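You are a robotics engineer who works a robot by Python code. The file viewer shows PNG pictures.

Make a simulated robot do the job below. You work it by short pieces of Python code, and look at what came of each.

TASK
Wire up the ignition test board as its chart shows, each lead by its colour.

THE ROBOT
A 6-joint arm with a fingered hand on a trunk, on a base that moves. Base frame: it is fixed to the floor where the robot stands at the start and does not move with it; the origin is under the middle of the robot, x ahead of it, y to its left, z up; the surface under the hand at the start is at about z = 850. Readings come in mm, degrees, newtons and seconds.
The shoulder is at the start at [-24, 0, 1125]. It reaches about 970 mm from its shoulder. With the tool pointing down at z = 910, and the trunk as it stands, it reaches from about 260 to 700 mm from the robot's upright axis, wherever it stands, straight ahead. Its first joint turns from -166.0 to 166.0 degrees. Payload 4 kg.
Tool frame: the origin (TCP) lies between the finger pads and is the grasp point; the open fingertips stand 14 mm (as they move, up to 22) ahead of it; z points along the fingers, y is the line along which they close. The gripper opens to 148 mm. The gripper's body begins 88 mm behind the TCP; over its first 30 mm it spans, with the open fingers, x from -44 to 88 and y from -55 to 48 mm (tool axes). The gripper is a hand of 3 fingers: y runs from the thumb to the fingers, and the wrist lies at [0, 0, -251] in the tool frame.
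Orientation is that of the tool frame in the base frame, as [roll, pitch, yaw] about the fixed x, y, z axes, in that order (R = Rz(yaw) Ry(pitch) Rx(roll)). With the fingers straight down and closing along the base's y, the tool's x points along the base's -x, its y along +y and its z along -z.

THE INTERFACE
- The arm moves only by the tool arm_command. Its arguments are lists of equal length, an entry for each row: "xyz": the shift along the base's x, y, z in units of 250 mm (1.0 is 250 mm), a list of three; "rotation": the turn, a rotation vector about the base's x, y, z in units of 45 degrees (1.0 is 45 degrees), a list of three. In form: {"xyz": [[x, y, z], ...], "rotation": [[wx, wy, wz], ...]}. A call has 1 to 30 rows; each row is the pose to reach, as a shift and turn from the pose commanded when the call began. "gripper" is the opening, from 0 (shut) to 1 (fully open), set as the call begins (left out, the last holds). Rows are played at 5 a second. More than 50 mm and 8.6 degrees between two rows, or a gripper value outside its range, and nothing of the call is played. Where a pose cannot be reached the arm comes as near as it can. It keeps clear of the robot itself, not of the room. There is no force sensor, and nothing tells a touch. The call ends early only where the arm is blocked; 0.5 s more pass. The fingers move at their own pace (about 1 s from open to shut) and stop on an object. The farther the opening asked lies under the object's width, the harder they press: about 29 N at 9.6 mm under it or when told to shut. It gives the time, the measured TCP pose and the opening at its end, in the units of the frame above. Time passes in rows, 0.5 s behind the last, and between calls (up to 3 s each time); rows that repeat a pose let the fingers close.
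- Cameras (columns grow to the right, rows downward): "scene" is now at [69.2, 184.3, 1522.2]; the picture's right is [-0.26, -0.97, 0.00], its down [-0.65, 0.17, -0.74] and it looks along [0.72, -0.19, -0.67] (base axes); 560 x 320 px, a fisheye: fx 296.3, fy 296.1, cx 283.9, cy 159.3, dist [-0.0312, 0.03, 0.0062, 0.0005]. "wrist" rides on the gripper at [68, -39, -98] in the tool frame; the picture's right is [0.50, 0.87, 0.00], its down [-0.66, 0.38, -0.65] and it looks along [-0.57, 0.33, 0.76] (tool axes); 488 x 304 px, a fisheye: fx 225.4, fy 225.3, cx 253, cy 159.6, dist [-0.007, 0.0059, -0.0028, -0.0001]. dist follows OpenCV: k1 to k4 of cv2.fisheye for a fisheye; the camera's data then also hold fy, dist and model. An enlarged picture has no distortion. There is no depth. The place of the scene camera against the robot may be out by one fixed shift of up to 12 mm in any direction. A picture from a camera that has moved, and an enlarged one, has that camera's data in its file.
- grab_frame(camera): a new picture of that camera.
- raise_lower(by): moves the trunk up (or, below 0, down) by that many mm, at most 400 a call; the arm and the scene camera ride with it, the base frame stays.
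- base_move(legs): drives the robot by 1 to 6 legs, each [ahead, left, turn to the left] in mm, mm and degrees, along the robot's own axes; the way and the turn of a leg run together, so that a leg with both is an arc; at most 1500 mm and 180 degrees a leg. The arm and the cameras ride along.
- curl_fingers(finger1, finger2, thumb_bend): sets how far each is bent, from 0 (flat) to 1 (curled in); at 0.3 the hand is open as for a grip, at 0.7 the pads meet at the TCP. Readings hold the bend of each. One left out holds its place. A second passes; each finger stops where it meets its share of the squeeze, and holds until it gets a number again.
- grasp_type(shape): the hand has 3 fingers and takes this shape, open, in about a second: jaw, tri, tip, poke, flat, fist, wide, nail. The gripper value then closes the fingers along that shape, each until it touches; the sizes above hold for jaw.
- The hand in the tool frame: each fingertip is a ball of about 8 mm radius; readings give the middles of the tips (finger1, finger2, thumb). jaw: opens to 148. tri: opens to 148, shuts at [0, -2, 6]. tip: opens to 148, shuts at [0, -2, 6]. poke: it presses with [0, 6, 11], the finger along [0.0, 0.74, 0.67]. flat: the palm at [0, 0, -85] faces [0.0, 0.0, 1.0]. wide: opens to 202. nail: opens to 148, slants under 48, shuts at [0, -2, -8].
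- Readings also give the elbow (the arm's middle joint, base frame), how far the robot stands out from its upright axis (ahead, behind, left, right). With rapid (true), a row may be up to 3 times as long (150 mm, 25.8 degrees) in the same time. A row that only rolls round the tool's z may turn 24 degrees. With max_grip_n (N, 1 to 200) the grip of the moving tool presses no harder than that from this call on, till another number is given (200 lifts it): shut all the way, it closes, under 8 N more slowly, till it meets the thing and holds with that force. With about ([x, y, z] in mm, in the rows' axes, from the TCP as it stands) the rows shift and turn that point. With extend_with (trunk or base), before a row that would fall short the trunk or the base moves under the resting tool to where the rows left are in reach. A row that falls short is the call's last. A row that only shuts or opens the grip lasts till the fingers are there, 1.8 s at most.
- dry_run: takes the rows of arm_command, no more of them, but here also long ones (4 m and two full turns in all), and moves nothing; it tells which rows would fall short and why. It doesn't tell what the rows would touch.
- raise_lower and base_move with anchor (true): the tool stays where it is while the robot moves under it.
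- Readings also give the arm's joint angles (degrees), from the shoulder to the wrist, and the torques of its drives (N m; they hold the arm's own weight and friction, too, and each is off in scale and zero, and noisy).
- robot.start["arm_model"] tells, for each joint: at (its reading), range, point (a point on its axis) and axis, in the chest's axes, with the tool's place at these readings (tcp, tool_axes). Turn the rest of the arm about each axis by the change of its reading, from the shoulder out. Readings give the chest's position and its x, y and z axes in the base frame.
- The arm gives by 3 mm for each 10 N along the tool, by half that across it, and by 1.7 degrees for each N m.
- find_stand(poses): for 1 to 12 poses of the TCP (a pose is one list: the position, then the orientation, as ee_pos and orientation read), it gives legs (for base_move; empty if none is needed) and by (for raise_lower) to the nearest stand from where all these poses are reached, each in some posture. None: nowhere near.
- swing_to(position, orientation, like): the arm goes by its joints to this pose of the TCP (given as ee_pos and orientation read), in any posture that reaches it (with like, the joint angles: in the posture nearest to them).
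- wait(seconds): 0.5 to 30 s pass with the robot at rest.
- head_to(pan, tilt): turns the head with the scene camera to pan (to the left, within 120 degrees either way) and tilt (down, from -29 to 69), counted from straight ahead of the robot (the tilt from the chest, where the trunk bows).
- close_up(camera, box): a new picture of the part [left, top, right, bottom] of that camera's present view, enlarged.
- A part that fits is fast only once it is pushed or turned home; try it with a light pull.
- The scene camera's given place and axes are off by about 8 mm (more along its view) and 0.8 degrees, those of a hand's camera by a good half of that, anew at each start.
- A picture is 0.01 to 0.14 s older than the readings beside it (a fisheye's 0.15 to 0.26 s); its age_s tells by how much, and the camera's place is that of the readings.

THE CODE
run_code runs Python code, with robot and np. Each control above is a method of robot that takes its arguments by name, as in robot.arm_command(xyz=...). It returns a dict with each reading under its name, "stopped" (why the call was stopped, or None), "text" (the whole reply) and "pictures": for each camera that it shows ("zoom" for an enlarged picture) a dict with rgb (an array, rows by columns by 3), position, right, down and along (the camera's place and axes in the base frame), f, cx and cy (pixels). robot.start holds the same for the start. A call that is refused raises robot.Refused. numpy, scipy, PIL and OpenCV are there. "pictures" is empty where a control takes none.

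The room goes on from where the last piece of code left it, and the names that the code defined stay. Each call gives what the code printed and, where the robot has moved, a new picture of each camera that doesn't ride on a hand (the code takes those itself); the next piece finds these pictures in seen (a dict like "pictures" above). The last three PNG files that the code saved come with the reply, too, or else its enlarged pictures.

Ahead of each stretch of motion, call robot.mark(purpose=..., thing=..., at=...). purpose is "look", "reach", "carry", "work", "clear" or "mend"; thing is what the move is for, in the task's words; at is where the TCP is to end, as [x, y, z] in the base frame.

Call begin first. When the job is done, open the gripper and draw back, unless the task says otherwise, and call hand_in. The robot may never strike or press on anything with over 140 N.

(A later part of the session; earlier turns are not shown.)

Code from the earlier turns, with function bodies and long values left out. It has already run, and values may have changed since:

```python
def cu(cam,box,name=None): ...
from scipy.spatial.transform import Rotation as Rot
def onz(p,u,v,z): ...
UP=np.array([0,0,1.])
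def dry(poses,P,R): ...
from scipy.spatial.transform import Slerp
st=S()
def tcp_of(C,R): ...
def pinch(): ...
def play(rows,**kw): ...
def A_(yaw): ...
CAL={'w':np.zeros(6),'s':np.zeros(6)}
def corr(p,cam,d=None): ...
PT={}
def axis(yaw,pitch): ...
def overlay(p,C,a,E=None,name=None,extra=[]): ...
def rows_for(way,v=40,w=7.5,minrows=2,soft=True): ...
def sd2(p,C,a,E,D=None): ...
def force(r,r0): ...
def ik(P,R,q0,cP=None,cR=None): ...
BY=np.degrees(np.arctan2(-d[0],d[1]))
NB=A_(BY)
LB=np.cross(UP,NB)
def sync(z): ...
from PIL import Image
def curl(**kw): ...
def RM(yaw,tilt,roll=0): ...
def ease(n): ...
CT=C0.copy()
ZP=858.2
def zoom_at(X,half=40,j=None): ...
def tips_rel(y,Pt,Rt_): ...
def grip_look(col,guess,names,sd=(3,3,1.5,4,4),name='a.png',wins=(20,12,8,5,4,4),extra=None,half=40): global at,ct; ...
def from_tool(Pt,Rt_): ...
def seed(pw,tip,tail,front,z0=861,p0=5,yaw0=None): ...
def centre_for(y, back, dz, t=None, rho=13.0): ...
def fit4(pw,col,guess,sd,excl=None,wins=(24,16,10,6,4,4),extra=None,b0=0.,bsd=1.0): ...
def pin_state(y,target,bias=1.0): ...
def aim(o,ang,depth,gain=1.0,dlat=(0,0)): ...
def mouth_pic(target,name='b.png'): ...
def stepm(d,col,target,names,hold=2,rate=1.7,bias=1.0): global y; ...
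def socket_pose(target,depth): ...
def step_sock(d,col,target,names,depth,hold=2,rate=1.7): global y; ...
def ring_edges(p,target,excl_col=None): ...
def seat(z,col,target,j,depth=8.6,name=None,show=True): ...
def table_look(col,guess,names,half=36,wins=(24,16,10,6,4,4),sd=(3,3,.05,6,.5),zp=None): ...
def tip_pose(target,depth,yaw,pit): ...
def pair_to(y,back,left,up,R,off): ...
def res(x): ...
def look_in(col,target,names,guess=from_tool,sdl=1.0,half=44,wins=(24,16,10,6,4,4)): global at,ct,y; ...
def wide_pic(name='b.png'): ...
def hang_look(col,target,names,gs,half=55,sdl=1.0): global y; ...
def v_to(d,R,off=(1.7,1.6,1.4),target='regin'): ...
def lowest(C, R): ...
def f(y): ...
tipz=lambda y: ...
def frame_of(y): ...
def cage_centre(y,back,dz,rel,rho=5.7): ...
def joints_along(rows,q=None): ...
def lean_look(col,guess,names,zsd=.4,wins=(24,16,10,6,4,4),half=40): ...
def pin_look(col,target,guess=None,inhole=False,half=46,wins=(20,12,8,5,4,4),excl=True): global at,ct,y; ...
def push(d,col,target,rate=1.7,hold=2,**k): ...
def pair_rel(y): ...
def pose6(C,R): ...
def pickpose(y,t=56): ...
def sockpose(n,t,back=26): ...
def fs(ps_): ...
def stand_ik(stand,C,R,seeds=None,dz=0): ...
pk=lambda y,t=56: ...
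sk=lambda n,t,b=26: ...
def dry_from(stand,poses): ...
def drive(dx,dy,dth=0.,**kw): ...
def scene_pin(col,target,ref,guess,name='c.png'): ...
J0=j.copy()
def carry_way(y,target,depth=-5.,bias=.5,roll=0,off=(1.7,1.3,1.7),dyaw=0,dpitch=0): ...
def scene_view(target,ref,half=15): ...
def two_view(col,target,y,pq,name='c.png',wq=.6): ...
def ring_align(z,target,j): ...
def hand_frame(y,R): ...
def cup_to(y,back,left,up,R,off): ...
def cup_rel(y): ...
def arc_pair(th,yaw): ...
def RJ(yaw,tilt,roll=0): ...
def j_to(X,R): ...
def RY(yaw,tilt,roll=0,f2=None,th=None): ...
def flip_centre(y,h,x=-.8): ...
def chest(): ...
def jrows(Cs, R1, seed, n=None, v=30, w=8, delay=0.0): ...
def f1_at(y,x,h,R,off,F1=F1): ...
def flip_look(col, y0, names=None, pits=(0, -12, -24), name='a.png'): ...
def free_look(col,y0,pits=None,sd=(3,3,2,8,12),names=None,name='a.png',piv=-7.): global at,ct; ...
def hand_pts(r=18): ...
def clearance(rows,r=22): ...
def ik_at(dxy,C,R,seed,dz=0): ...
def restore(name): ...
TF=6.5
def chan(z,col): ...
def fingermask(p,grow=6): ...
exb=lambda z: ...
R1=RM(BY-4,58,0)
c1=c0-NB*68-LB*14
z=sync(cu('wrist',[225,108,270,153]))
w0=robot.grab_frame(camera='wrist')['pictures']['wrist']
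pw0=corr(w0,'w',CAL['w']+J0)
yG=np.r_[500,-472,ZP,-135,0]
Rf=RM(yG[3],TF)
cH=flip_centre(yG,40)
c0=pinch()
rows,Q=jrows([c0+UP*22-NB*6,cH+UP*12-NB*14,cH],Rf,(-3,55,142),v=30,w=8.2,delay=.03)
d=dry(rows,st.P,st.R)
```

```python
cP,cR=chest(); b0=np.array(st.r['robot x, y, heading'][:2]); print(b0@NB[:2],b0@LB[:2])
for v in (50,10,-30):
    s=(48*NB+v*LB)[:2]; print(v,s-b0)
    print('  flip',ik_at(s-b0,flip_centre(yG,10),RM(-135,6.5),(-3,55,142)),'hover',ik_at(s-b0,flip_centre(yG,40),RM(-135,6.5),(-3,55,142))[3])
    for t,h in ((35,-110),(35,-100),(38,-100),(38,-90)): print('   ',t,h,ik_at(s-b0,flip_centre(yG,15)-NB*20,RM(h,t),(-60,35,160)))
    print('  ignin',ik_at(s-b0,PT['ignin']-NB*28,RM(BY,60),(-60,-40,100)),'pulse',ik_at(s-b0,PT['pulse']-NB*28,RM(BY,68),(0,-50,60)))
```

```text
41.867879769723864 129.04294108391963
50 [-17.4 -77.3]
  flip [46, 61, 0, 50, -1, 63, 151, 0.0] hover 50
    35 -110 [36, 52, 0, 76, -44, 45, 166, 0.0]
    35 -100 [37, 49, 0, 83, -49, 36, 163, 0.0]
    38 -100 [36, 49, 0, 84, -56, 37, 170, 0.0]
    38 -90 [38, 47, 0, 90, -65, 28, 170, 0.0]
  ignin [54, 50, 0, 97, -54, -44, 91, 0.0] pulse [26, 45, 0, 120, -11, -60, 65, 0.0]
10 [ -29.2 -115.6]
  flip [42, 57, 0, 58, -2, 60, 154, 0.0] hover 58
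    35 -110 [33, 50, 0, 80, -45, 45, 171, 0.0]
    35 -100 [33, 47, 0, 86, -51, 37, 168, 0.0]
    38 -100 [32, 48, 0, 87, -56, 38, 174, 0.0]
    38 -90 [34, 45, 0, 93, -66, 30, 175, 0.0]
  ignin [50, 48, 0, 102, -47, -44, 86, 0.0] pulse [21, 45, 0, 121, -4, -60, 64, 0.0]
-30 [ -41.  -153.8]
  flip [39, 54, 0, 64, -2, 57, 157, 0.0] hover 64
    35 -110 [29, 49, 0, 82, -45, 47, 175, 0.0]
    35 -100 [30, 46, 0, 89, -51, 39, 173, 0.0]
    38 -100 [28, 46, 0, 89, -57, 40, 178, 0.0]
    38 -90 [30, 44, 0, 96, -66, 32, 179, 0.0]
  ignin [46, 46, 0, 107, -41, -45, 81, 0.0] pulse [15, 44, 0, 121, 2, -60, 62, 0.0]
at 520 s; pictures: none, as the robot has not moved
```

```python
dS=np.array([-17.4,-77.3,0]); cH=flip_centre(yG,42)-NB*14; cT=cH-dS
rows,Q=jrows([c0+UP*24-NB*4,(c0+cT)/2+UP*26-NB*10,cT],Rf,(-2,60,151),v=30,w=8.2,delay=.03); print(len(rows),Q[-1].round(),clearance(rows,17))
d=dry(rows,st.P,st.R); print(d['text'].split('\n')[0]); assert 'every row' in d['text'] and min(clearance(rows,17))>10
robot.mark(purpose='mend',thing='blue lead plug (pick it up again)',at=list(map(float,tcp_of(flip_centre(yG,8),Rf))))
r=play(rows[:3]); r=play(rows[3:],gripper=18/148)
curl(finger1=.613)
r=drive(dS[0],dS[1]); rF=st.r
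yB,d=table_look('B',yG,['ignin','regout'],wins=(50,36,24,16,10,6,4,4),half=40); wide_pic()
```

```text
19 [ 46.  56.   0.  55.  -1.  63. 150.] [64, 67, 71, 72, 73, 74, 76, 70, 63, 57, 52, 47, 44, 41, 40, 36, 33, 31, 31]
every row is in reach
t 520.5 rows 3 pinch cmd [ 490.2 -455.9  890. ] meas-cmd [-1.   0.6 -0.8] rot err [ 0.2 -0.5  0.4] tips [[8.2, 5.1, 5.7], [-9.3, 4.9, 6.0], [0.6, -9.7, 5.9]] [0.69, 0.69, 0.69]
t 523.8 rows 16 pinch cmd [ 504.6 -390.   894. ] meas-cmd [-0.7  0.8  0.9] rot err [-0.4 -0.1  0.3] tips [[15.2, 8.2, 6.6], [-14.3, 8.1, 5.1], [-1.1, -16.9, 7.1]] [0.65, 0.65, 0.66]
524.6 [[20.1, 10.6, 6.4], [-14.3, 8.1, 5.1], [-1.1, -16.9, 7.1]] [0.62, 0.65, 0.66] force [-1.9  1.4  3.7]
None 526.3 [56.3, 31.4, 0.3] chest moved [-18.  -77.1   0.8]
read-pred [ 0.   0.6 -1. ] [-0.4  0.   0.3]
seen [('ignin', 59), ('regout', 60)]
pose error [ 1.2   1.69  0.34 -0.06 -0.17 -0.05] rms 0.21
true-cmd [-1.   1.  -0.9] meas-cmd [-0.1  0.4 -0.6]
fit [ 497.86 -469.49  858.2  -146.73   -0.41    0.15] sd [0.08 0.06 0.05 0.49 1.19 0.25] 182 0.31
f1,f2,thumb,centre from plug (ahead,left,up) [[30.6, -4.8, 38.2], [2.3, -25.3, 35.2], [-4.4, 2.1, 33.2], [7.5, -9.7, 35.3]]
at 526 s; pictures: scene, a.png, b.png
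```

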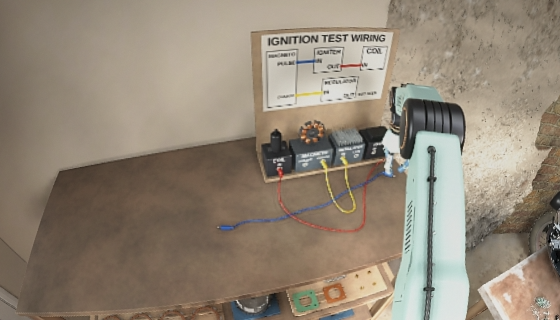

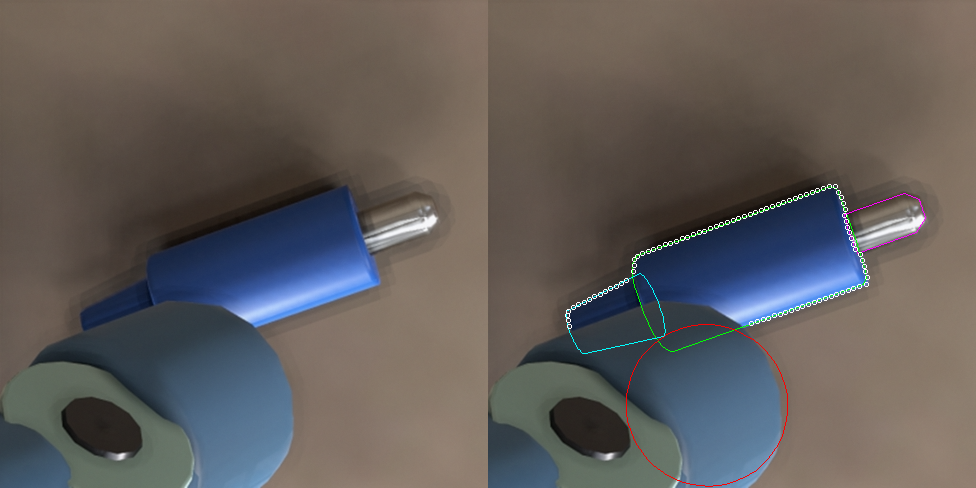

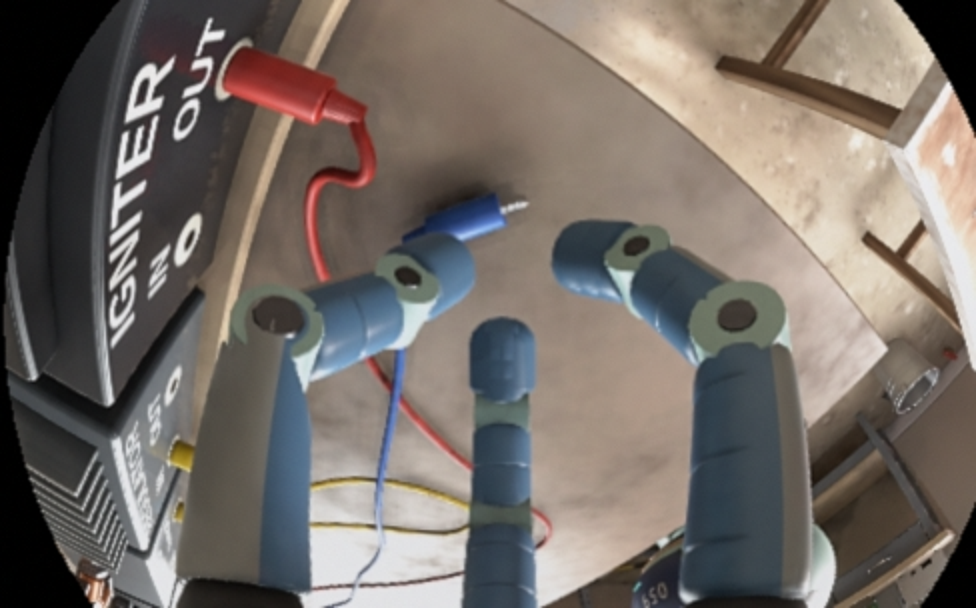

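```python
def finger_segs(P,R,rs=(23.5,17,17)):
    out=[]
    for az,r_ in zip((30,150,270),rs):
        e=np.array([np.cos(np.radians(az)),np.sin(np.radians(az)),0]); K=np.array([e*r_+[0,0,6],e*(r_+13)+[0,0,-18],e*(r_*.8+36)+[0,0,-42],e*40+[0,0,-95]])
        out.append(np.vstack([P+(K[i]+(K[i+1]-K[i])*s_)@R.T for i in range(3) for s_ in np.linspace(0,1,8)]))
    return out
def plug_gap(P,R,name,rs=(23.5,17,17)):
    X=np.array([PT[name]-NB*s_ for s_ in np.linspace(0,35,15)]); rad=np.where(np.linspace(0,35,15)<26,6,3.5)
    return [round(float((np.linalg.norm(F[:,None]-X[None],axis=2)-rad-10.5).min()),1) for F in finger_segs(P,R,rs)]
a,l,u_=frame_of(np.r_[yB[:4],0]); off=st.Pt-st.P; off[2]=0; F1=np.array([20.5,11.4,6.3])
for hd in (0,-4):
    Rf=RM(yB[3]+hd,TF,0); w2=f1_at(yB,22.0,10.9,Rf,off,F1); print(hd,plug_gap(tcp_of(*w2)+off,Rf,'ignout'),clearance([(tcp_of(*w2),Rf)],17),joints_along([(tcp_of(*w2),Rf)]))
```

```text
0 [50.0, 59.4, 7.4] [12] [[46, 63, 0, 48, -1, 66, 162, 0.0]]
-4 [50.3, 57.3, 3.2] [12] [[46, 63, 0, 46, -1, 67, 166, 0.0]]
at 526 s; pictures: none, as the robot has not moved
```

```python
Rf=RM(yB[3]+.5,TF,0); w1=f1_at(yB,22.0,22,Rf,off,F1); w2=f1_at(yB,22.0,10.8,Rf,off,F1); print(w2[0])
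rows=rows_for([w1],8,5,minrows=3,soft=False); P1=rows[-1][0]; P2=tcp_of(*w2); rows+=[(P1+(P2-P1)*s_,Rf) for s_ in (.4,.72,1,1,1)]
r=play(rows,max_grip_n=4); print(force(r,rF))
y=flip_look('B',yB,names=['ignin','regout'],pits=(0,-14))
```

```text
[ 499.3 -469.5  860.4]
t 529.1 rows 12 pinch cmd [ 499.3 -469.5  860.4] meas-cmd [ 0.9 -1.1  0.8] rot err [-0.5  0.1  0.4] tips [[22.2, 12.5, 6.5], [-14.3, 8.1, 5.1], [-1.1, -16.9, 7.1]] [0.6, 0.65, 0.65]
[-0.9  0.2 -0.8]
seen [('ignin', 48)]
pose error [ 0.48  0.06  1.33 -0.03 -0.02  0.19] rms 0.29
true-cmd [-0.6  0.8 -0.6]
fit [ 498.01 -469.84  862.35 -143.47  -15.1    -0.11] sd [0.07 0.3  0.44 0.56 0.93 0.3 ] 241 0.3
fit [ 498.01 -469.85  862.37 -143.47  -15.1    -0.12] sd [0.07 0.31 0.45 0.56 0.92 0.31] 241 0.3
best [ 498.  -469.8  862.4 -143.5  -15.1]
f1,f2,thumb,centre from plug (ahead,left,up) [[23.1, -1.2, 6.3], [-9.4, -14.2, -5.3], [-8.5, 14.1, -7.0], [-0.8, -0.4, -2.8]]
at 529 s; pictures: scene, a.png
```

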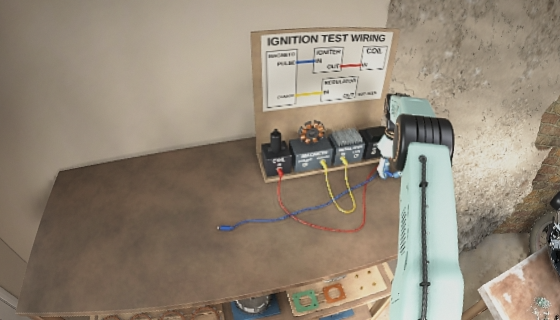

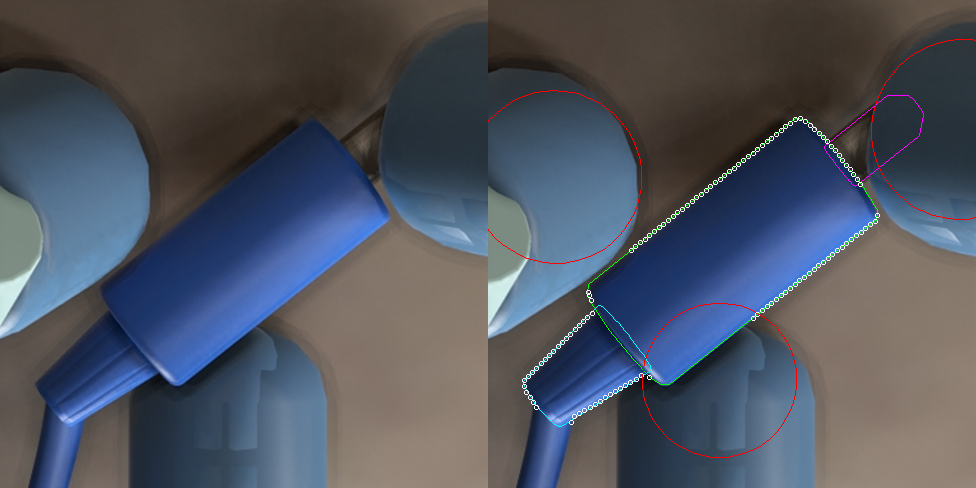

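```python
curl(finger2=.676,thumb_bend=.674)
tp=np.array(st.r['fingertips']); gap=np.linalg.norm(tp[1]-tp[2]); print('gap',gap)
PM=np.array([-6.2,-3.6,6.]); X=st.P+st.R@PM
Rc=RM(-100,37,0); sl=Slerp([0,1],Rot.from_matrix([st.R,Rc])); rows=[]
for s_,s2 in zip((.02,.1,.22,.35,.48,.61,.74,.87,.97,1,1),(.1,.3,.5,.68,.82,.92,.98,1,1,1,1)):
    R=sl(s_).as_matrix(); rows.append((X+UP*(min(1,s2*2.5)*4.5)-NB*24*s2-R@PM,R))
J=np.array(joints_along(rows)); print(J[:,3:7].T,clearance(rows,15),[plug_gap(P+off,R,'ignout',(24,14,14))[2] for P,R in rows])
d=dry(rows,st.P,st.R); print(d['text'].split('\n')[0])
if gap<26.6 and 'every row' in d['text'] and min(clearance(rows,15))>8:
    r=play(rows); rF=st.r
    y3=free_look('B',np.r_[(X-NB*24+UP*12+8*A_(-100)),-100,12],(14,0,-12))
else: y1=flip_look('B',y,pits=(-14,))
```

```text
530.4 [[20.8, 13.4, 4.6], [-13.4, 7.2, 6.2], [-0.5, -14.4, 6.0]] [0.61, 0.66, 0.66] force [-0.4 -1.2 -1.1]
gap 25.15968998219175
[[ 49.  53.  58.  63.  68.  72.  76.  80.  83.  84.  84.]
 [ -2.  -5.  -9. -15. -21. -28. -35. -44. -51. -53. -53.]
 [ 65.  62.  58.  54.  50.  46.  42.  39.  37.  36.  36.]
 [161. 160. 159. 158. 158. 159. 161. 164. 167. 168. 168.]] [17, 21, 25, 29, 28, 27, 26, 25, 26, 26, 26] [10.9, 16.0, 22.8, 30.0, 36.8, 42.9, 47.7, 51.1, 52.9, 53.3, 53.3]
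every row is in reach
t 532.9 rows 11 pinch cmd [ 481.3 -464.2  868.4] meas-cmd [0.2 0.6 0.9] rot err [-0.2 -0.1  0.3] tips [[20.8, 13.4, 4.6], [-11.8, 7.3, 6.5], [0.3, -14.7, 6.3]] [0.61, 0.66, 0.66]
true-cmd [ 1.7 -0.5 -0.1]
fit [ 482.93 -465.74  870.43  -98.46   10.68   -0.05] sd [0.26 0.08 0.4  0.8  1.35 0.27] 174 0.2
fit [ 482.9  -465.74  870.38  -98.55   10.52   -0.03] sd [0.25 0.08 0.38 0.82 1.37 0.26] 175 0.21
fit [ 482.88 -465.75  870.35  -98.6    10.45   -0.01] sd [0.25 0.08 0.38 0.8  1.34 0.25] 175 0.19
best [ 482.9 -465.7  870.4  -98.6   10.4]
f1,f2,thumb,centre from plug (ahead,left,up) [[20.5, -1.8, 10.5], [-6.8, -12.3, -5.2], [-6.9, 12.8, -5.3], [-0.9, -0.2, -1.8]]
rel tilt 26.7
at 533 s; pictures: scene, a.png
```

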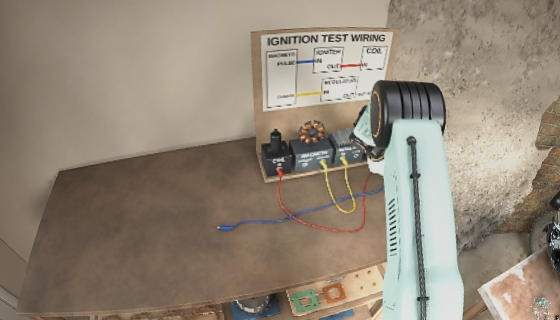

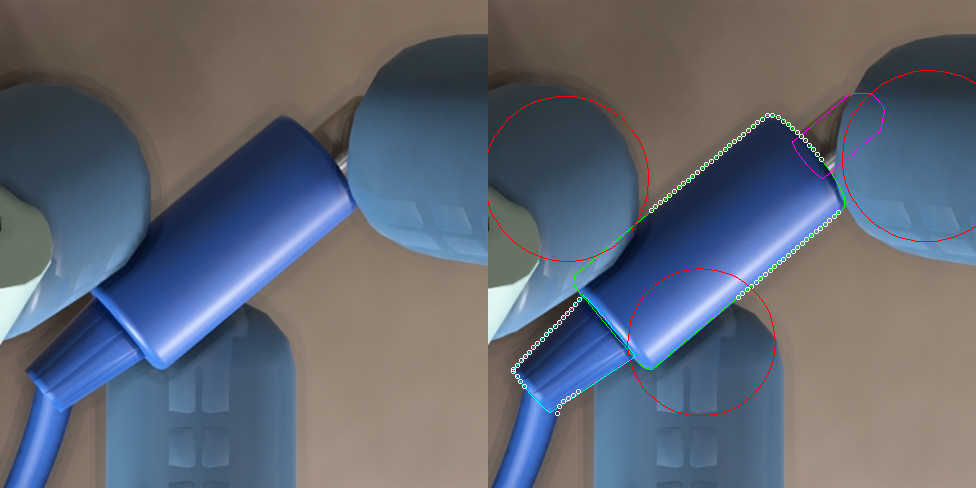

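```python
curl(thumb_bend=.664)
st.r=robot.wait(seconds=.5); print(st.r['fingertips'])
y3=free_look('B',y3,(-20,-5,8))
```

```text
533.9 [[20.8, 13.4, 4.6], [-12.2, 7.5, 5.6], [-0.2, -16.1, 6.4]] [0.61, 0.66, 0.65] force [-0.1 -0.5 -0.3]
[[20.8, 13.4, 4.6], [-13.5, 7.0, 7.1], [0.3, -16.0, 6.1]]
true-cmd [ 1.8 -0.5 -0. ]
fit [ 481.63 -466.17  868.91 -111.39  -11.46    0.05] sd [0.53 0.14 0.8  0.86 1.37 0.31] 169 0.25
fit [ 481.64 -466.17  868.92 -111.38  -11.45    0.05] sd [0.5  0.13 0.75 0.82 1.31 0.3 ] 169 0.25
fit [ 481.79 -466.13  869.14 -111.6   -11.81   -0.  ] sd [0.5  0.13 0.75 0.81 1.28 0.28] 167 0.27
best [ 481.6 -466.2  868.9 -111.4  -11.5]
f1,f2,thumb,centre from plug (ahead,left,up) [[14.0, 3.4, 18.7], [-3.1, -12.9, -7.1], [-8.9, 13.3, -7.1], [-1.2, 0.8, -0.7]]
rel tilt 47.5
at 534 s; pictures: scene, a.png
```

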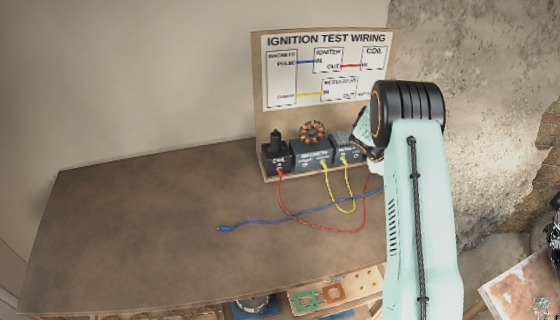

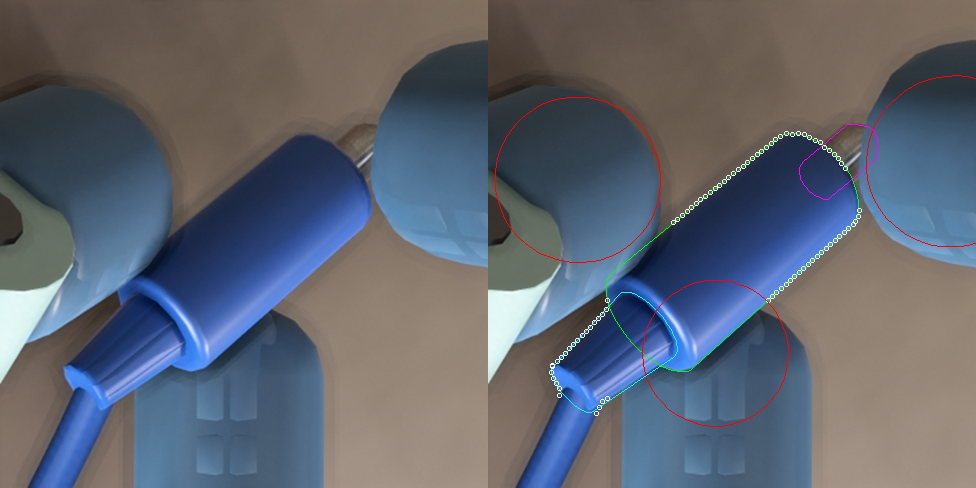

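```python
curl(finger1=.683,finger2=.682)
st.r=robot.wait(seconds=.5); print(st.r['fingertips'])
y4=free_look('B',np.r_[y3[:3],-104,-15],(-24,-12))
```

```text
535.4 [[19.3, 10.9, 5.2], [-9.1, 7.6, 5.6], [-0.3, -15.8, 5.9]] [0.63, 0.68, 0.66] force [ 0.3 -1.1 -0.9]
[[19.3, 10.9, 5.2], [-9.1, 7.6, 5.6], [-0.3, -15.8, 5.9]]
true-cmd [ 1.8 -0.5 -0. ]
fit [ 483.95 -467.38  869.58 -103.12   -8.92    0.  ] sd [0.44 0.12 0.68 1.21 1.95 0.28] 153 0.25
fit [ 483.97 -467.38  869.62 -103.16   -8.98   -0.01] sd [0.42 0.12 0.65 1.17 1.87 0.28] 153 0.26
best [ 483.9 -467.4  869.6 -103.1   -8.9]
f1,f2,thumb,centre from plug (ahead,left,up) [[13.1, -0.3, 15.1], [-4.1, -12.8, -4.0], [-8.2, 11.6, -7.3], [-1.7, -1.5, -1.4]]
rel tilt 45.9
at 536 s; pictures: scene, a.png
```

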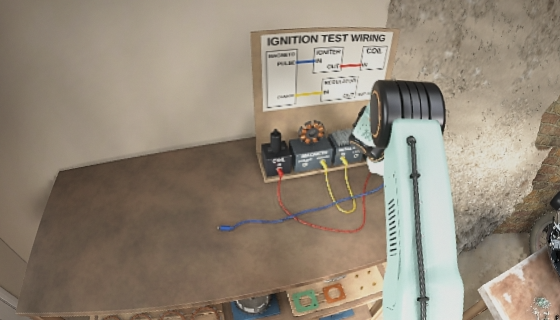

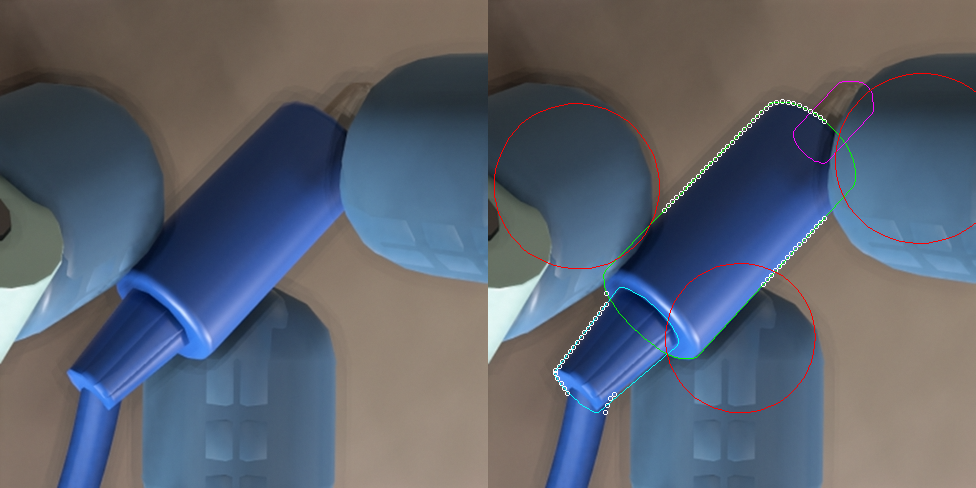

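```python
r=play([(st.P+UP*1.5,st.R)],max_grip_n=9); rF=st.r
curl(finger1=.683)
st.r=robot.wait(seconds=.5); print(st.r['fingertips'])
y4=free_look('B',y4,(-24,-12))
```

```text
t 536.6 rows 1 pinch cmd [ 481.3 -464.2  869.9] meas-cmd [-0.2  0.3  0.2] rot err [-0.2 -0.1  0.2] tips [[15.6, 8.9, 6.4], [-13.4, 4.4, 6.9], [0.2, -15.5, 5.7]] [0.65, 0.66, 0.66]
538.0 [[10.9, 5.9, 5.3], [-13.6, 3.8, 6.1], [0.6, -12.2, 4.0]] [0.67, 0.67, 0.66] force [ 0.5 -0.  -0.1]
[[12.9, 7.6, 7.7], [-11.3, 6.8, 7.0], [0.3, -17.9, 7.2]]
true-cmd [ 1.  -0.2 -2.1]
fit [ 479.8  -468.15  867.33  -98.71  -41.92   -0.03] sd [0.48 0.29 0.79 1.7  1.16 0.31] 100 0.08
fit [ 483.92 -470.19  871.92  -72.29  -11.77   -0.02] sd [0.63 0.27 1.03 4.65 6.89 0.3 ] 86 0.27
best [ 479.8 -468.1  867.3  -98.7  -41.9]
f1,f2,thumb,centre from plug (ahead,left,up) [[1.3, 1.4, 12.3], [-3.5, -9.6, -8.8], [-3.5, 17.6, -10.6], [-3.2, 1.8, -2.1]]
rel tilt 79.1
at 539 s; pictures: scene, a.png
```

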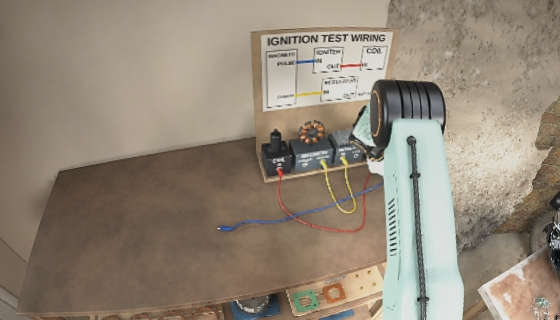

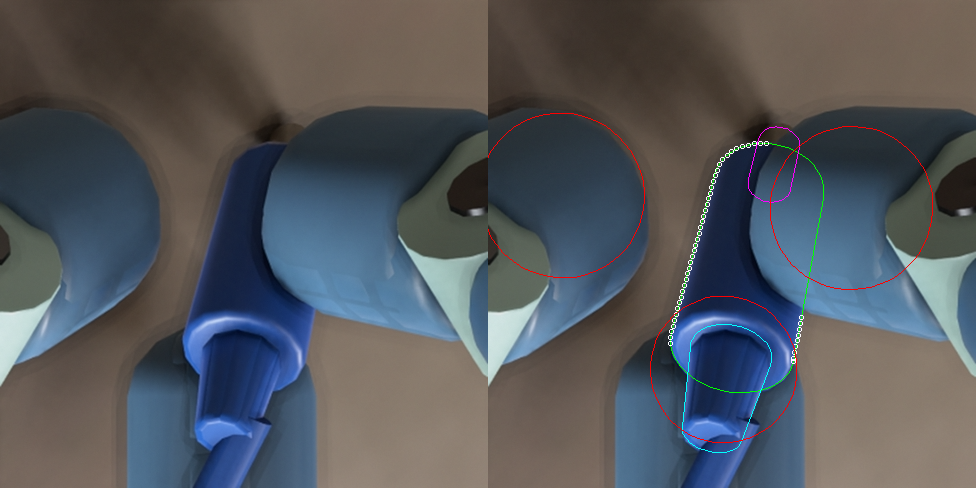

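```python
r=play([(st.P-UP*1.3,st.R),(st.P-UP*2.6,st.R),(st.P-UP*2.6,st.R)],max_grip_n=7); print(force(r,rF))
y4=free_look('B',np.r_[y4[:3]-UP*1.5,y4[3],-34],(-34,-25),piv=-3)
```

```text
t 539.4 rows 3 pinch cmd [ 481.3 -464.2  867.3] meas-cmd [0.7 0.1 1.2] rot err [-0.2 -0.2  0.1] tips [[12.3, 7.8, 7.0], [-11.3, 6.8, 7.0], [-0.2, -15.8, 5.4]] [0.66, 0.67, 0.66]
[-0.5 -1.1 -2.5]
true-cmd [1.6 1.  0.4]
fit [ 479.62 -467.73  867.04  -98.45  -43.48    0.03] sd [0.52 0.31 0.85 1.96 1.23 0.3 ] 101 0.09
fit [ 479.63 -467.72  867.07  -98.43  -43.46    0.03] sd [0.51 0.31 0.82 1.96 1.24 0.3 ] 101 0.09
best [ 479.6 -467.7  867.   -98.5  -43.5]
f1,f2,thumb,centre from plug (ahead,left,up) [[-0.4, 1.9, 11.6], [-3.9, -8.6, -9.3], [-5.5, 16.6, -10.3], [-3.8, 2.8, -2.6]]
rel tilt 80.7
at 539 s; pictures: scene, a.png
```

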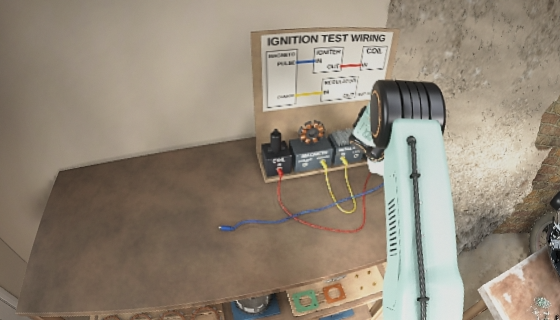

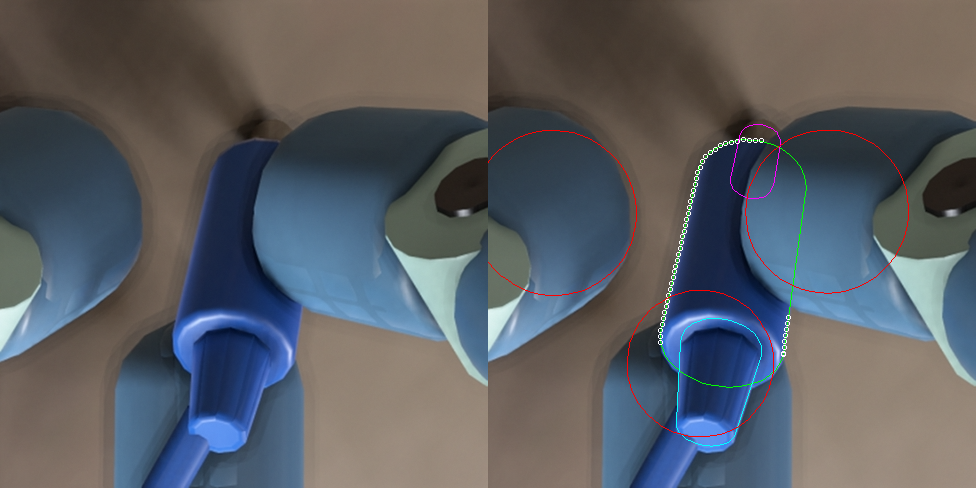

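```python
r=play([(st.P+UP*.8,st.R)],max_grip_n=7)
curl(finger2=.669)
st.r=robot.wait(seconds=.5); print(st.r['fingertips'])
y4=free_look('B',np.r_[y4[:3]-UP*2,y4[3]-4,-36],(-40,-30),piv=-3)
```

```text
t 539.7 rows 1 pinch cmd [ 481.3 -464.2  868.1] meas-cmd [0.6 0.1 0.4] rot err [-0.2 -0.2  0.1] tips [[12.3, 7.8, 7.0], [-11.3, 6.8, 7.0], [-0.2, -15.8, 5.4]] [0.66, 0.67, 0.66]
540.9 [[8.5, 8.1, 6.0], [-13.0, 8.6, 6.2], [-0.2, -15.8, 5.4]] [0.68, 0.66, 0.66] force [ 0.1 -0.1 -0.5]
[[8.5, 8.1, 6.0], [-13.0, 8.6, 6.2], [-0.2, -15.8, 5.4]]
true-cmd [ 1.4  0.9 -0.9]
fit [ 483.   -464.74  870.76 -105.37  -27.53    0.02] sd [2.47 0.62 3.9  4.07 4.54 0.3 ] 36 1.66
fit [ 488.46 -466.13  874.63 -133.94  -36.53    0.05] sd [1.   0.33 1.73 0.8  0.71 0.32] 70 0.65
best [ 488.5 -466.1  874.6 -133.9  -36.5]
f1,f2,thumb,centre from plug (ahead,left,up) [[9.3, -2.9, 6.3], [11.4, -20.3, -6.2], [-2.0, 1.7, -16.0], [6.1, -5.7, -4.6]]
rel tilt 60.9
at 542 s; pictures: scene, a.png
```

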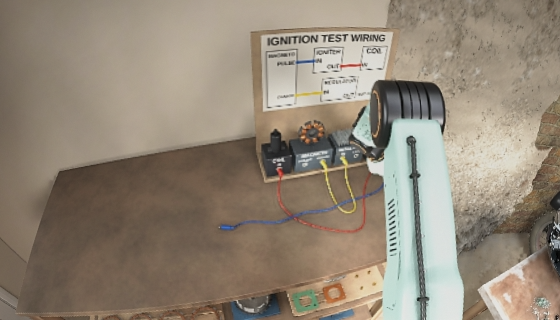

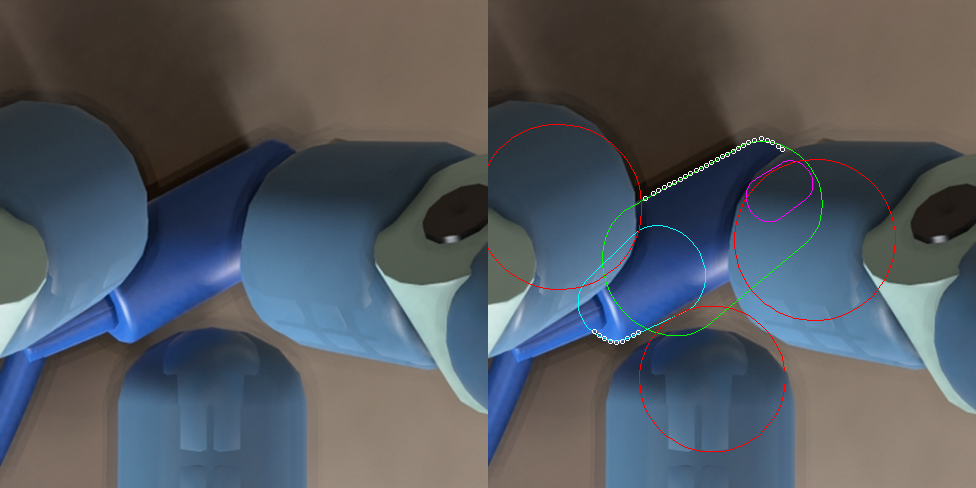

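```python
best=None
for hd in (-105,-120,-135):
    for dx in (0,):
        yy,E=fit4(st.pw,'B',np.r_[478,-466,ZP,hd,0],(4,4,.05,8,.3),exb(st.z),wins=(50,36,24,16,10,6,4,4))
        if yy is not None:
            sc_=(np.abs(sd2(st.pw,yy[:3],axis(*yy[3:]),E))<.8).sum()
            if best is None or sc_>best[0]: best=(sc_,yy,E)
_,yB,E=best; print(yB); tips_rel(yB,st.Pt,st.Rt); overlay(st.pw,yB[:3],axis(*yB[3:]),np.vstack(list(E.values())),'a.png'); wide_pic()
```

```text
fit [ 480.58 -466.44  858.2  -116.54    0.02    0.2 ] sd [0.07 0.09 0.05 0.32 0.3  0.38] 121 0.28
fit [ 480.58 -466.44  858.2  -116.55    0.01    0.2 ] sd [0.07 0.08 0.05 0.32 0.3  0.38] 121 0.28
fit [ 480.58 -466.44  858.2  -116.55    0.01    0.21] sd [0.07 0.08 0.05 0.32 0.3  0.38] 121 0.28
[ 480.6 -466.4  858.2 -116.5    0. ]
f1,f2,thumb,centre from plug (ahead,left,up) [[6.0, 0.8, 16.0], [-4.7, -14.1, 4.7], [-13.9, 11.9, 4.7], [-3.5, 0.8, 9.1]]
at 542 s; pictures: a.png, b.png
```

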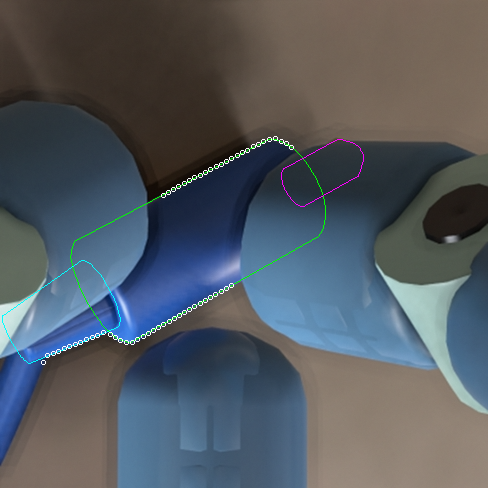

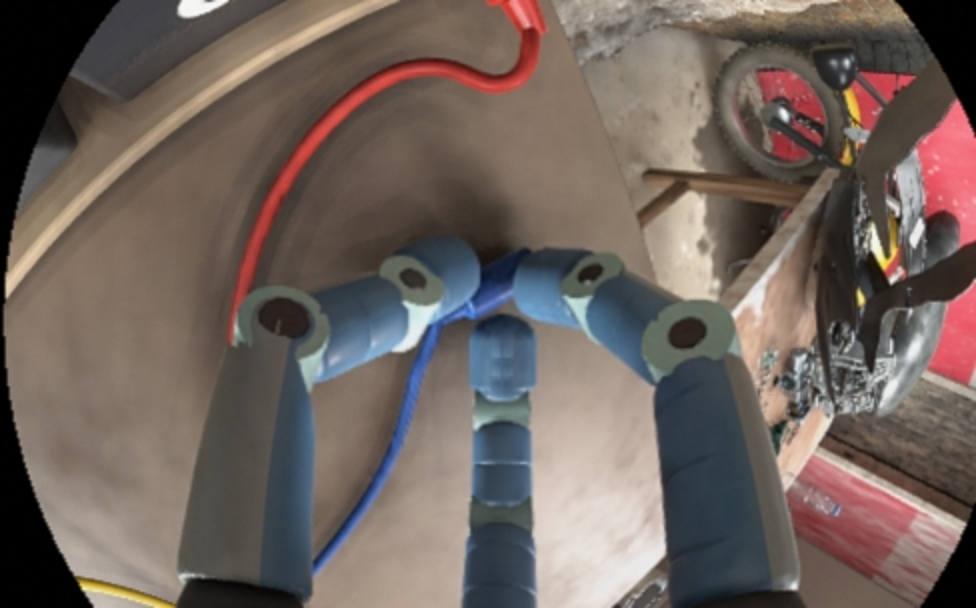

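```python
a,l,u_=frame_of(np.r_[yB[:4],0]); off=st.Pt-st.P; off[2]=0; F1=np.array([20.9,11.9,6.3]); Rf=RM(yB[3],TF,0)
robot.mark(purpose='mend',thing='blue lead plug (tip it again)',at=list(map(float,tcp_of(*f1_at(yB,22,10.8,Rf,off,F1)))))
curl(finger1=.612,finger2=.655,thumb_bend=.655)
w0=f1_at(yB,22.0,24,Rf,off,F1)
rows=rows_for([(pinch()+UP*5,Slerp([0,1],Rot.from_matrix([st.R,Rf]))(.35).as_matrix()),w0],8,7.5)
r=play(rows+[rows[-1]],max_grip_n=4); rF=st.r
yB=flip_look('B',yB,names=['ignin','regout'],pits=(0,))
```

```text
542.8 [[15.9, 8.8, 5.9], [-14.4, 8.4, 6.1], [-0.1, -16.7, 5.7]] [0.65, 0.65, 0.66] force [0.2 0.  0.5]
t 544.7 rows 9 pinch cmd [ 479.7 -465.1  873.6] meas-cmd [ 1.3  0.9 -0.1] rot err [-0.3  0.   0.2] tips [[21.3, 11.8, 6.0], [-14.4, 8.4, 6.1], [-0.1, -16.7, 5.7]] [0.61, 0.65, 0.66]
seen [('ignin', 43), ('regout', 55)]
pose error [ 0.41  2.33  1.78  0.   -0.13 -0.05] rms 0.23
true-cmd [-0.5  0.3 -1.2]
fit [ 478.89 -467.61  858.8  -121.1    -3.47    0.36] sd [0.24 0.49 0.75 1.6  2.78 0.4 ] 167 0.37
best [ 478.9 -467.6  858.8 -121.1   -3.5]
f1,f2,thumb,centre from plug (ahead,left,up) [[20.4, 1.4, 17.7], [-10.3, -16.2, 11.9], [-13.1, 12.5, 12.2], [-3.5, -1.1, 13.4]]
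at 545 s; pictures: scene, a.png
```

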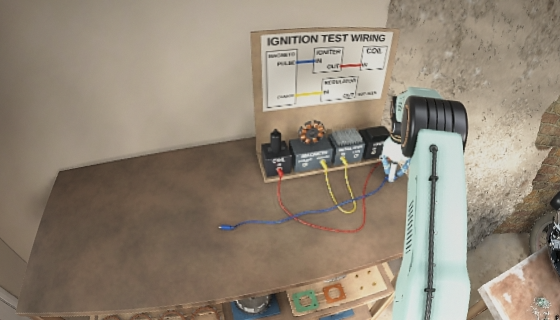

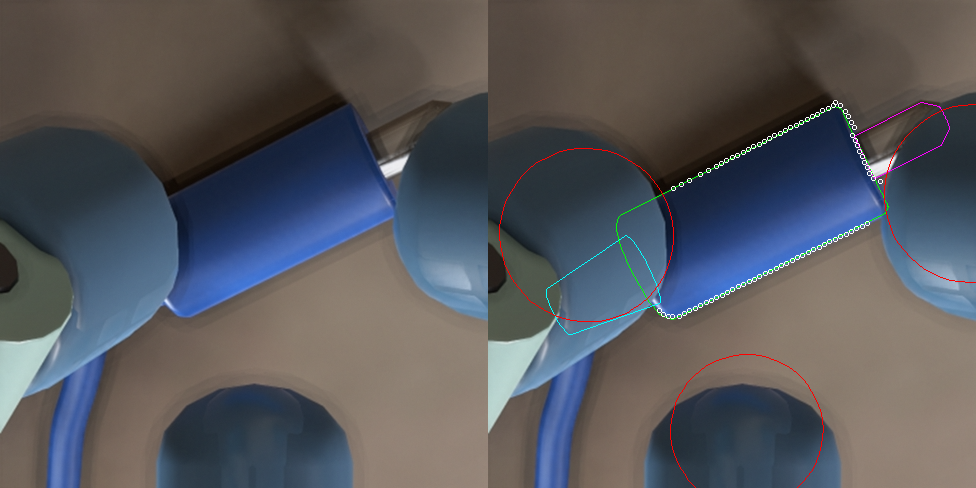

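```python
yB,E=fit4(st.pw,'B',np.r_[yB[:2],ZP,-118.5,0],(3,3,.02,4,.02),exb(st.z),wins=(10,6,4,4)); tips_rel(yB,st.Pt,st.Rt)
a,l,u_=frame_of(np.r_[yB[:4],0]); off=st.Pt-st.P; off[2]=0; F1=np.array([21.3,11.9,6.2]); Rf=RM(yB[3]+.5,TF,0)
w1=f1_at(yB,22.2,19,Rf,off,F1); w2=f1_at(yB,22.2,10.8,Rf,off,F1); print(w2[0])
rows=rows_for([w1],4,5,minrows=2,soft=False); P1=rows[-1][0]; P2=tcp_of(*w2); rows+=[(P1+(P2-P1)*s_,Rf) for s_ in (.4,.72,1,1,1)]
r=play(rows); print(force(r,rF))
y=flip_look('B',yB,names=['ignin','regout'],pits=(0,-14))
```

```text
fit [ 478.79 -467.1   858.2  -119.21   -0.      0.68] sd [0.08 0.13 0.02 0.25 0.02 0.23] 167 0.25
f1,f2,thumb,centre from plug (ahead,left,up) [[21.8, 1.0, 17.0], [-9.7, -15.6, 13.1], [-11.5, 13.3, 13.6], [-2.3, -0.7, 14.2]]
[ 479.7 -465.4  860.2]
t 546.8 rows 8 pinch cmd [ 479.7 -465.4  860.2] meas-cmd [-0.7 -1.4 -0.4] rot err [-0.3  0.   0.6] tips [[20.9, 12.4, 5.1], [-14.4, 8.4, 6.1], [0.1, -17.9, 5.0]] [0.61, 0.65, 0.64]
[ 0.7 -0.1 -1.9]
seen [('ignin', 42), ('regout', 60)]
pose error [ 1.15  2.12  0.83 -0.06 -0.08 -0.12] rms 0.28
true-cmd [-1.2  0.  -0.4]
fit [ 478.41 -466.74  863.32 -114.81  -17.48    0.05] sd [0.16 0.22 0.38 0.6  0.99 0.26] 248 0.3
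fit [ 478.42 -466.75  863.32 -114.82  -17.49    0.05] sd [0.16 0.22 0.38 0.6  0.99 0.26] 248 0.3
best [ 478.4 -466.7  863.3 -114.8  -17.5]
f1,f2,thumb,centre from plug (ahead,left,up) [[21.3, -2.2, 6.9], [-8.7, -14.5, -7.5], [-8.1, 15.5, -6.1], [-0.4, -0.5, -3.8]]
at 548 s; pictures: scene, a.png
```

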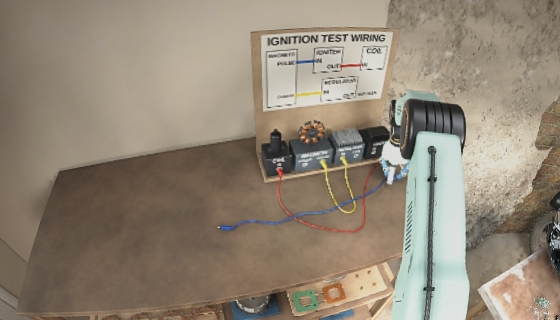

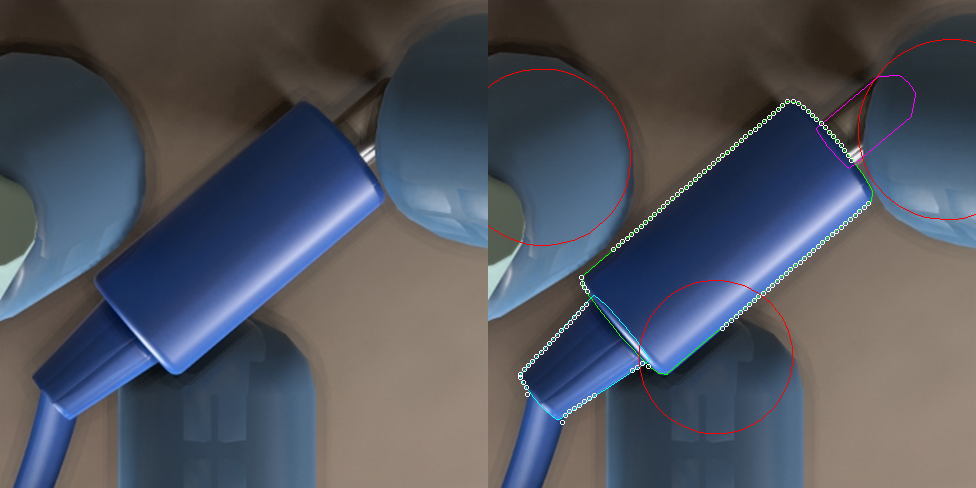

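```python
curl(finger2=.676,thumb_bend=.674)
tp=np.array(st.r['fingertips']); gap=np.linalg.norm(tp[1]-tp[2]); print('gap',gap)
X=st.P+st.R@PM; Rc=RM(-112,36,-1); sl=Slerp([0,1],Rot.from_matrix([st.R,Rc])); rows=[]
for s_ in (.08,.24,.44,.64,.82,.95,1,1):
    R=sl(s_).as_matrix(); rows.append((X+UP*(min(1,s_*1.5)*5)-R@PM,R))
J=np.array(joints_along(rows)); print(J[:,3:7].T,clearance(rows,15))
d=dry(rows,st.P,st.R); print(d['text'].split('\n')[0])
if gap<26.6 and 'every row' in d['text'] and min(clearance(rows,15))>8:
    r=play(rows); rF=st.r
    y3=free_look('B',np.r_[(X+UP*12+8*A_(-112)),-112,10],(12,0,-12))
else: y1=flip_look('B',y,pits=(-14,))
```

```text
549.3 [[20.9, 12.4, 5.1], [-12.5, 7.5, 7.3], [-0.1, -14.6, 7.5]] [0.61, 0.66, 0.68] force [ 0.3 -0.1 -2.4]
gap 25.341862599264484
[[ 62.  65.  68.  70.  72.  73.  74.  74.]
 [ -4. -10. -18. -27. -35. -41. -43. -43.]
 [ 54.  52.  49.  48.  48.  48.  48.  48.]
 [135. 140. 146. 153. 160. 165. 167. 167.]] [27, 26, 23, 20, 19, 17, 17, 17]
every row is in reach
t 551.0 rows 8 pinch cmd [ 481.  -464.6  868.6] meas-cmd [0.3 0.3 0.9] rot err [-0.3  0.   0.2] tips [[20.9, 12.4, 5.1], [-13.3, 6.9, 5.7], [0.2, -13.0, 6.7]] [0.61, 0.66, 0.68]
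true-cmd [ 1.4  1.2 -0.5]
fit [ 481.22 -463.5   870.1  -114.06   10.88    0.01] sd [0.29 0.06 0.41 1.05 1.65 0.25] 160 0.32
fit [ 481.15 -463.51  870.01 -114.15   10.74    0.03] sd [0.29 0.06 0.4  1.07 1.67 0.26] 158 0.32
fit [ 481.13 -463.51  869.98 -114.19   10.67    0.05] sd [0.3  0.06 0.42 1.07 1.68 0.27] 159 0.31
best [ 481.2 -463.5  870.1 -114.1   10.9]
f1,f2,thumb,centre from plug (ahead,left,up) [[20.9, 2.3, 9.4], [-7.5, -11.4, -4.9], [-6.6, 12.6, -5.3], [-0.7, 1.6, -1.9]]
rel tilt 25.3
at 551 s; pictures: scene, a.png
```

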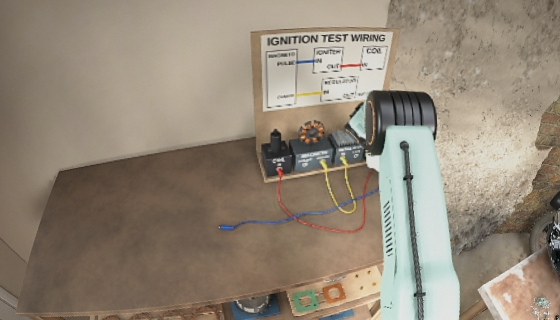

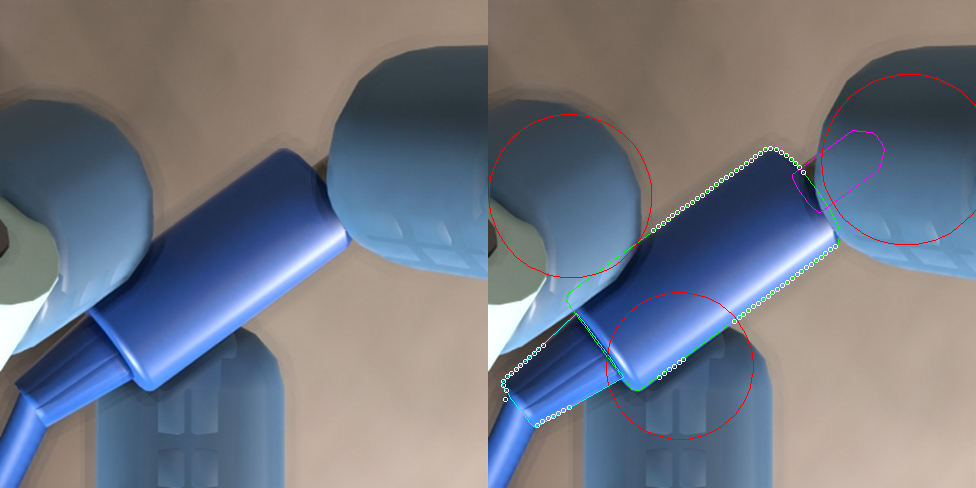

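```python
curl(thumb_bend=.665)
st.r=robot.wait(seconds=.5); print(st.r['fingertips']); tp=np.array(st.r['fingertips']); print('gap',np.linalg.norm(tp[1]-tp[2]))
y3=free_look('B',y3,(-20,-5,8))
```

```text
552.2 [[20.9, 12.4, 5.1], [-13.3, 6.9, 5.7], [0.0, -17.8, 6.8]] [0.61, 0.66, 0.66] force [-0.1 -0.4  1. ]
[[20.9, 12.4, 5.1], [-13.3, 6.9, 5.7], [0.1, -17.3, 7.1]]
gap 27.697653330201103
true-cmd [ 1.2  0.9 -0.6]
fit [ 483.09 -464.86  858.46 -118.43    2.64    0.03] sd [0.36 0.06 0.54 1.01 1.78 0.28] 182 0.24
fit [ 483.09 -464.86  858.46 -118.4     2.67    0.03] sd [0.36 0.06 0.54 1.01 1.77 0.28] 182 0.25
fit [ 479.05 -460.44  870.53 -114.04    9.33   -0.  ] sd [1.41 0.35 2.19 5.19 8.46 0.3 ] 45 0.12
best [ 483.1 -464.9  858.5 -118.4    2.6]
f1,f2,thumb,centre from plug (ahead,left,up) [[19.7, 1.3, 23.8], [-5.3, -14.3, 5.6], [-8.2, 13.2, 3.8], [0.0, -0.9, 9.6]]
rel tilt 33.4
at 553 s; pictures: scene, a.png
```

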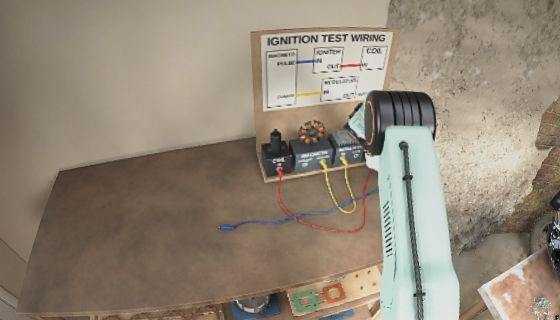

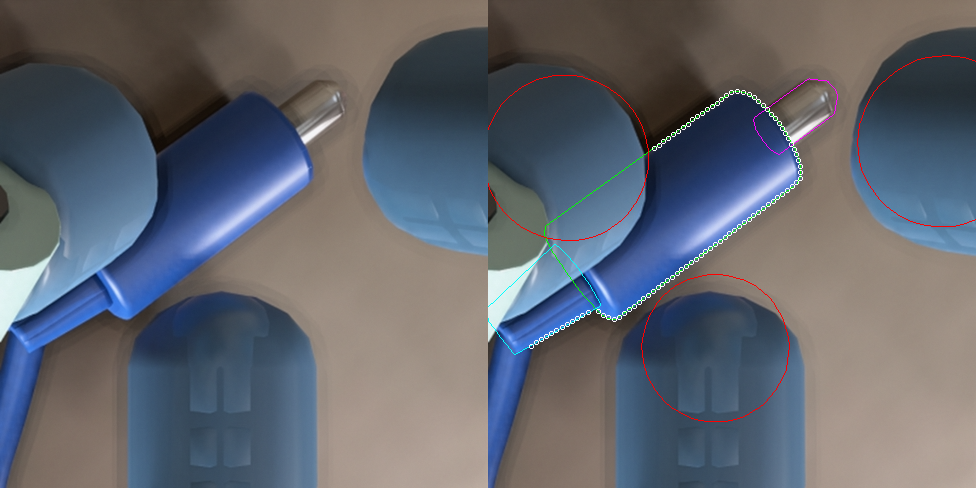

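```python
yB,E=fit4(st.pw,'B',np.r_[y3[:2],ZP,-120,0],(3,3,.02,4,.02),exb(st.z),wins=(10,6,4,4)); tips_rel(yB,st.Pt,st.Rt)
a,l,u_=frame_of(np.r_[yB[:4],0]); off=st.Pt-st.P; off[2]=0; F1=np.array([21.3,11.9,6.2]); Rf=RM(yB[3]-.5,TF,0)
w0=f1_at(yB,22.3,21,Rf,off,F1); w2=f1_at(yB,22.3,10.8,Rf,off,F1); print(w2[0])
robot.mark(purpose='mend',thing='blue lead plug (tip it again)',at=list(map(float,tcp_of(*w2))))
curl(finger2=.655,thumb_bend=.655)
rows=rows_for([(pinch()+UP*3.5,Slerp([0,1],Rot.from_matrix([st.R,Rf]))(.4).as_matrix()),w0],8,7.5); P1=rows[-1][0]; P2=tcp_of(*w2); rows+=[(P1+(P2-P1)*s_,Rf) for s_ in (.3,.58,.82,1,1,1)]
r=play(rows,max_grip_n=3)
y=flip_look('B',yB,pits=(0,-14))
```

```text
fit [ 482.93 -464.89  858.2  -119.93    0.      0.33] sd [0.05 0.05 0.02 0.18 0.02 0.26] 182 0.3
f1,f2,thumb,centre from plug (ahead,left,up) [[18.4, 1.9, 25.0], [-5.3, -14.3, 5.6], [-8.8, 13.1, 3.7], [-0.5, -0.8, 9.9]]
[ 482.4 -463.7  860.2]
553.9 [[20.9, 12.4, 5.1], [-14.9, 9.4, 6.5], [0.1, -18.1, 5.5]] [0.61, 0.65, 0.65] force [ 0.  -0.4  0.5]
t 556.8 rows 14 pinch cmd [ 482.4 -463.7  860.2] meas-cmd [ 0.9 -1.   1.3] rot err [-0.7 -0.3  0.4] tips [[21.5, 13.6, 5.9], [-14.9, 9.4, 6.5], [0.1, -18.1, 5.5]] [0.61, 0.65, 0.65]
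true-cmd [ 0.8  0.1 -0.6]
fit [ 481.23 -468.58  861.86 -116.74  -16.83    0.16] sd [0.15 0.2  0.37 0.7  1.19 0.3 ] 242 0.5
fit [ 481.23 -468.58  861.86 -116.75  -16.85    0.15] sd [0.15 0.2  0.37 0.7  1.19 0.3 ] 242 0.5
best [ 481.2 -468.6  861.9 -116.7  -16.8]
f1,f2,thumb,centre from plug (ahead,left,up) [[18.9, -2.9, 6.6], [-12.3, -15.5, -7.8], [-11.8, 15.8, -6.3], [-4.2, -0.4, -3.6]]
at 557 s; pictures: scene, a.png
```

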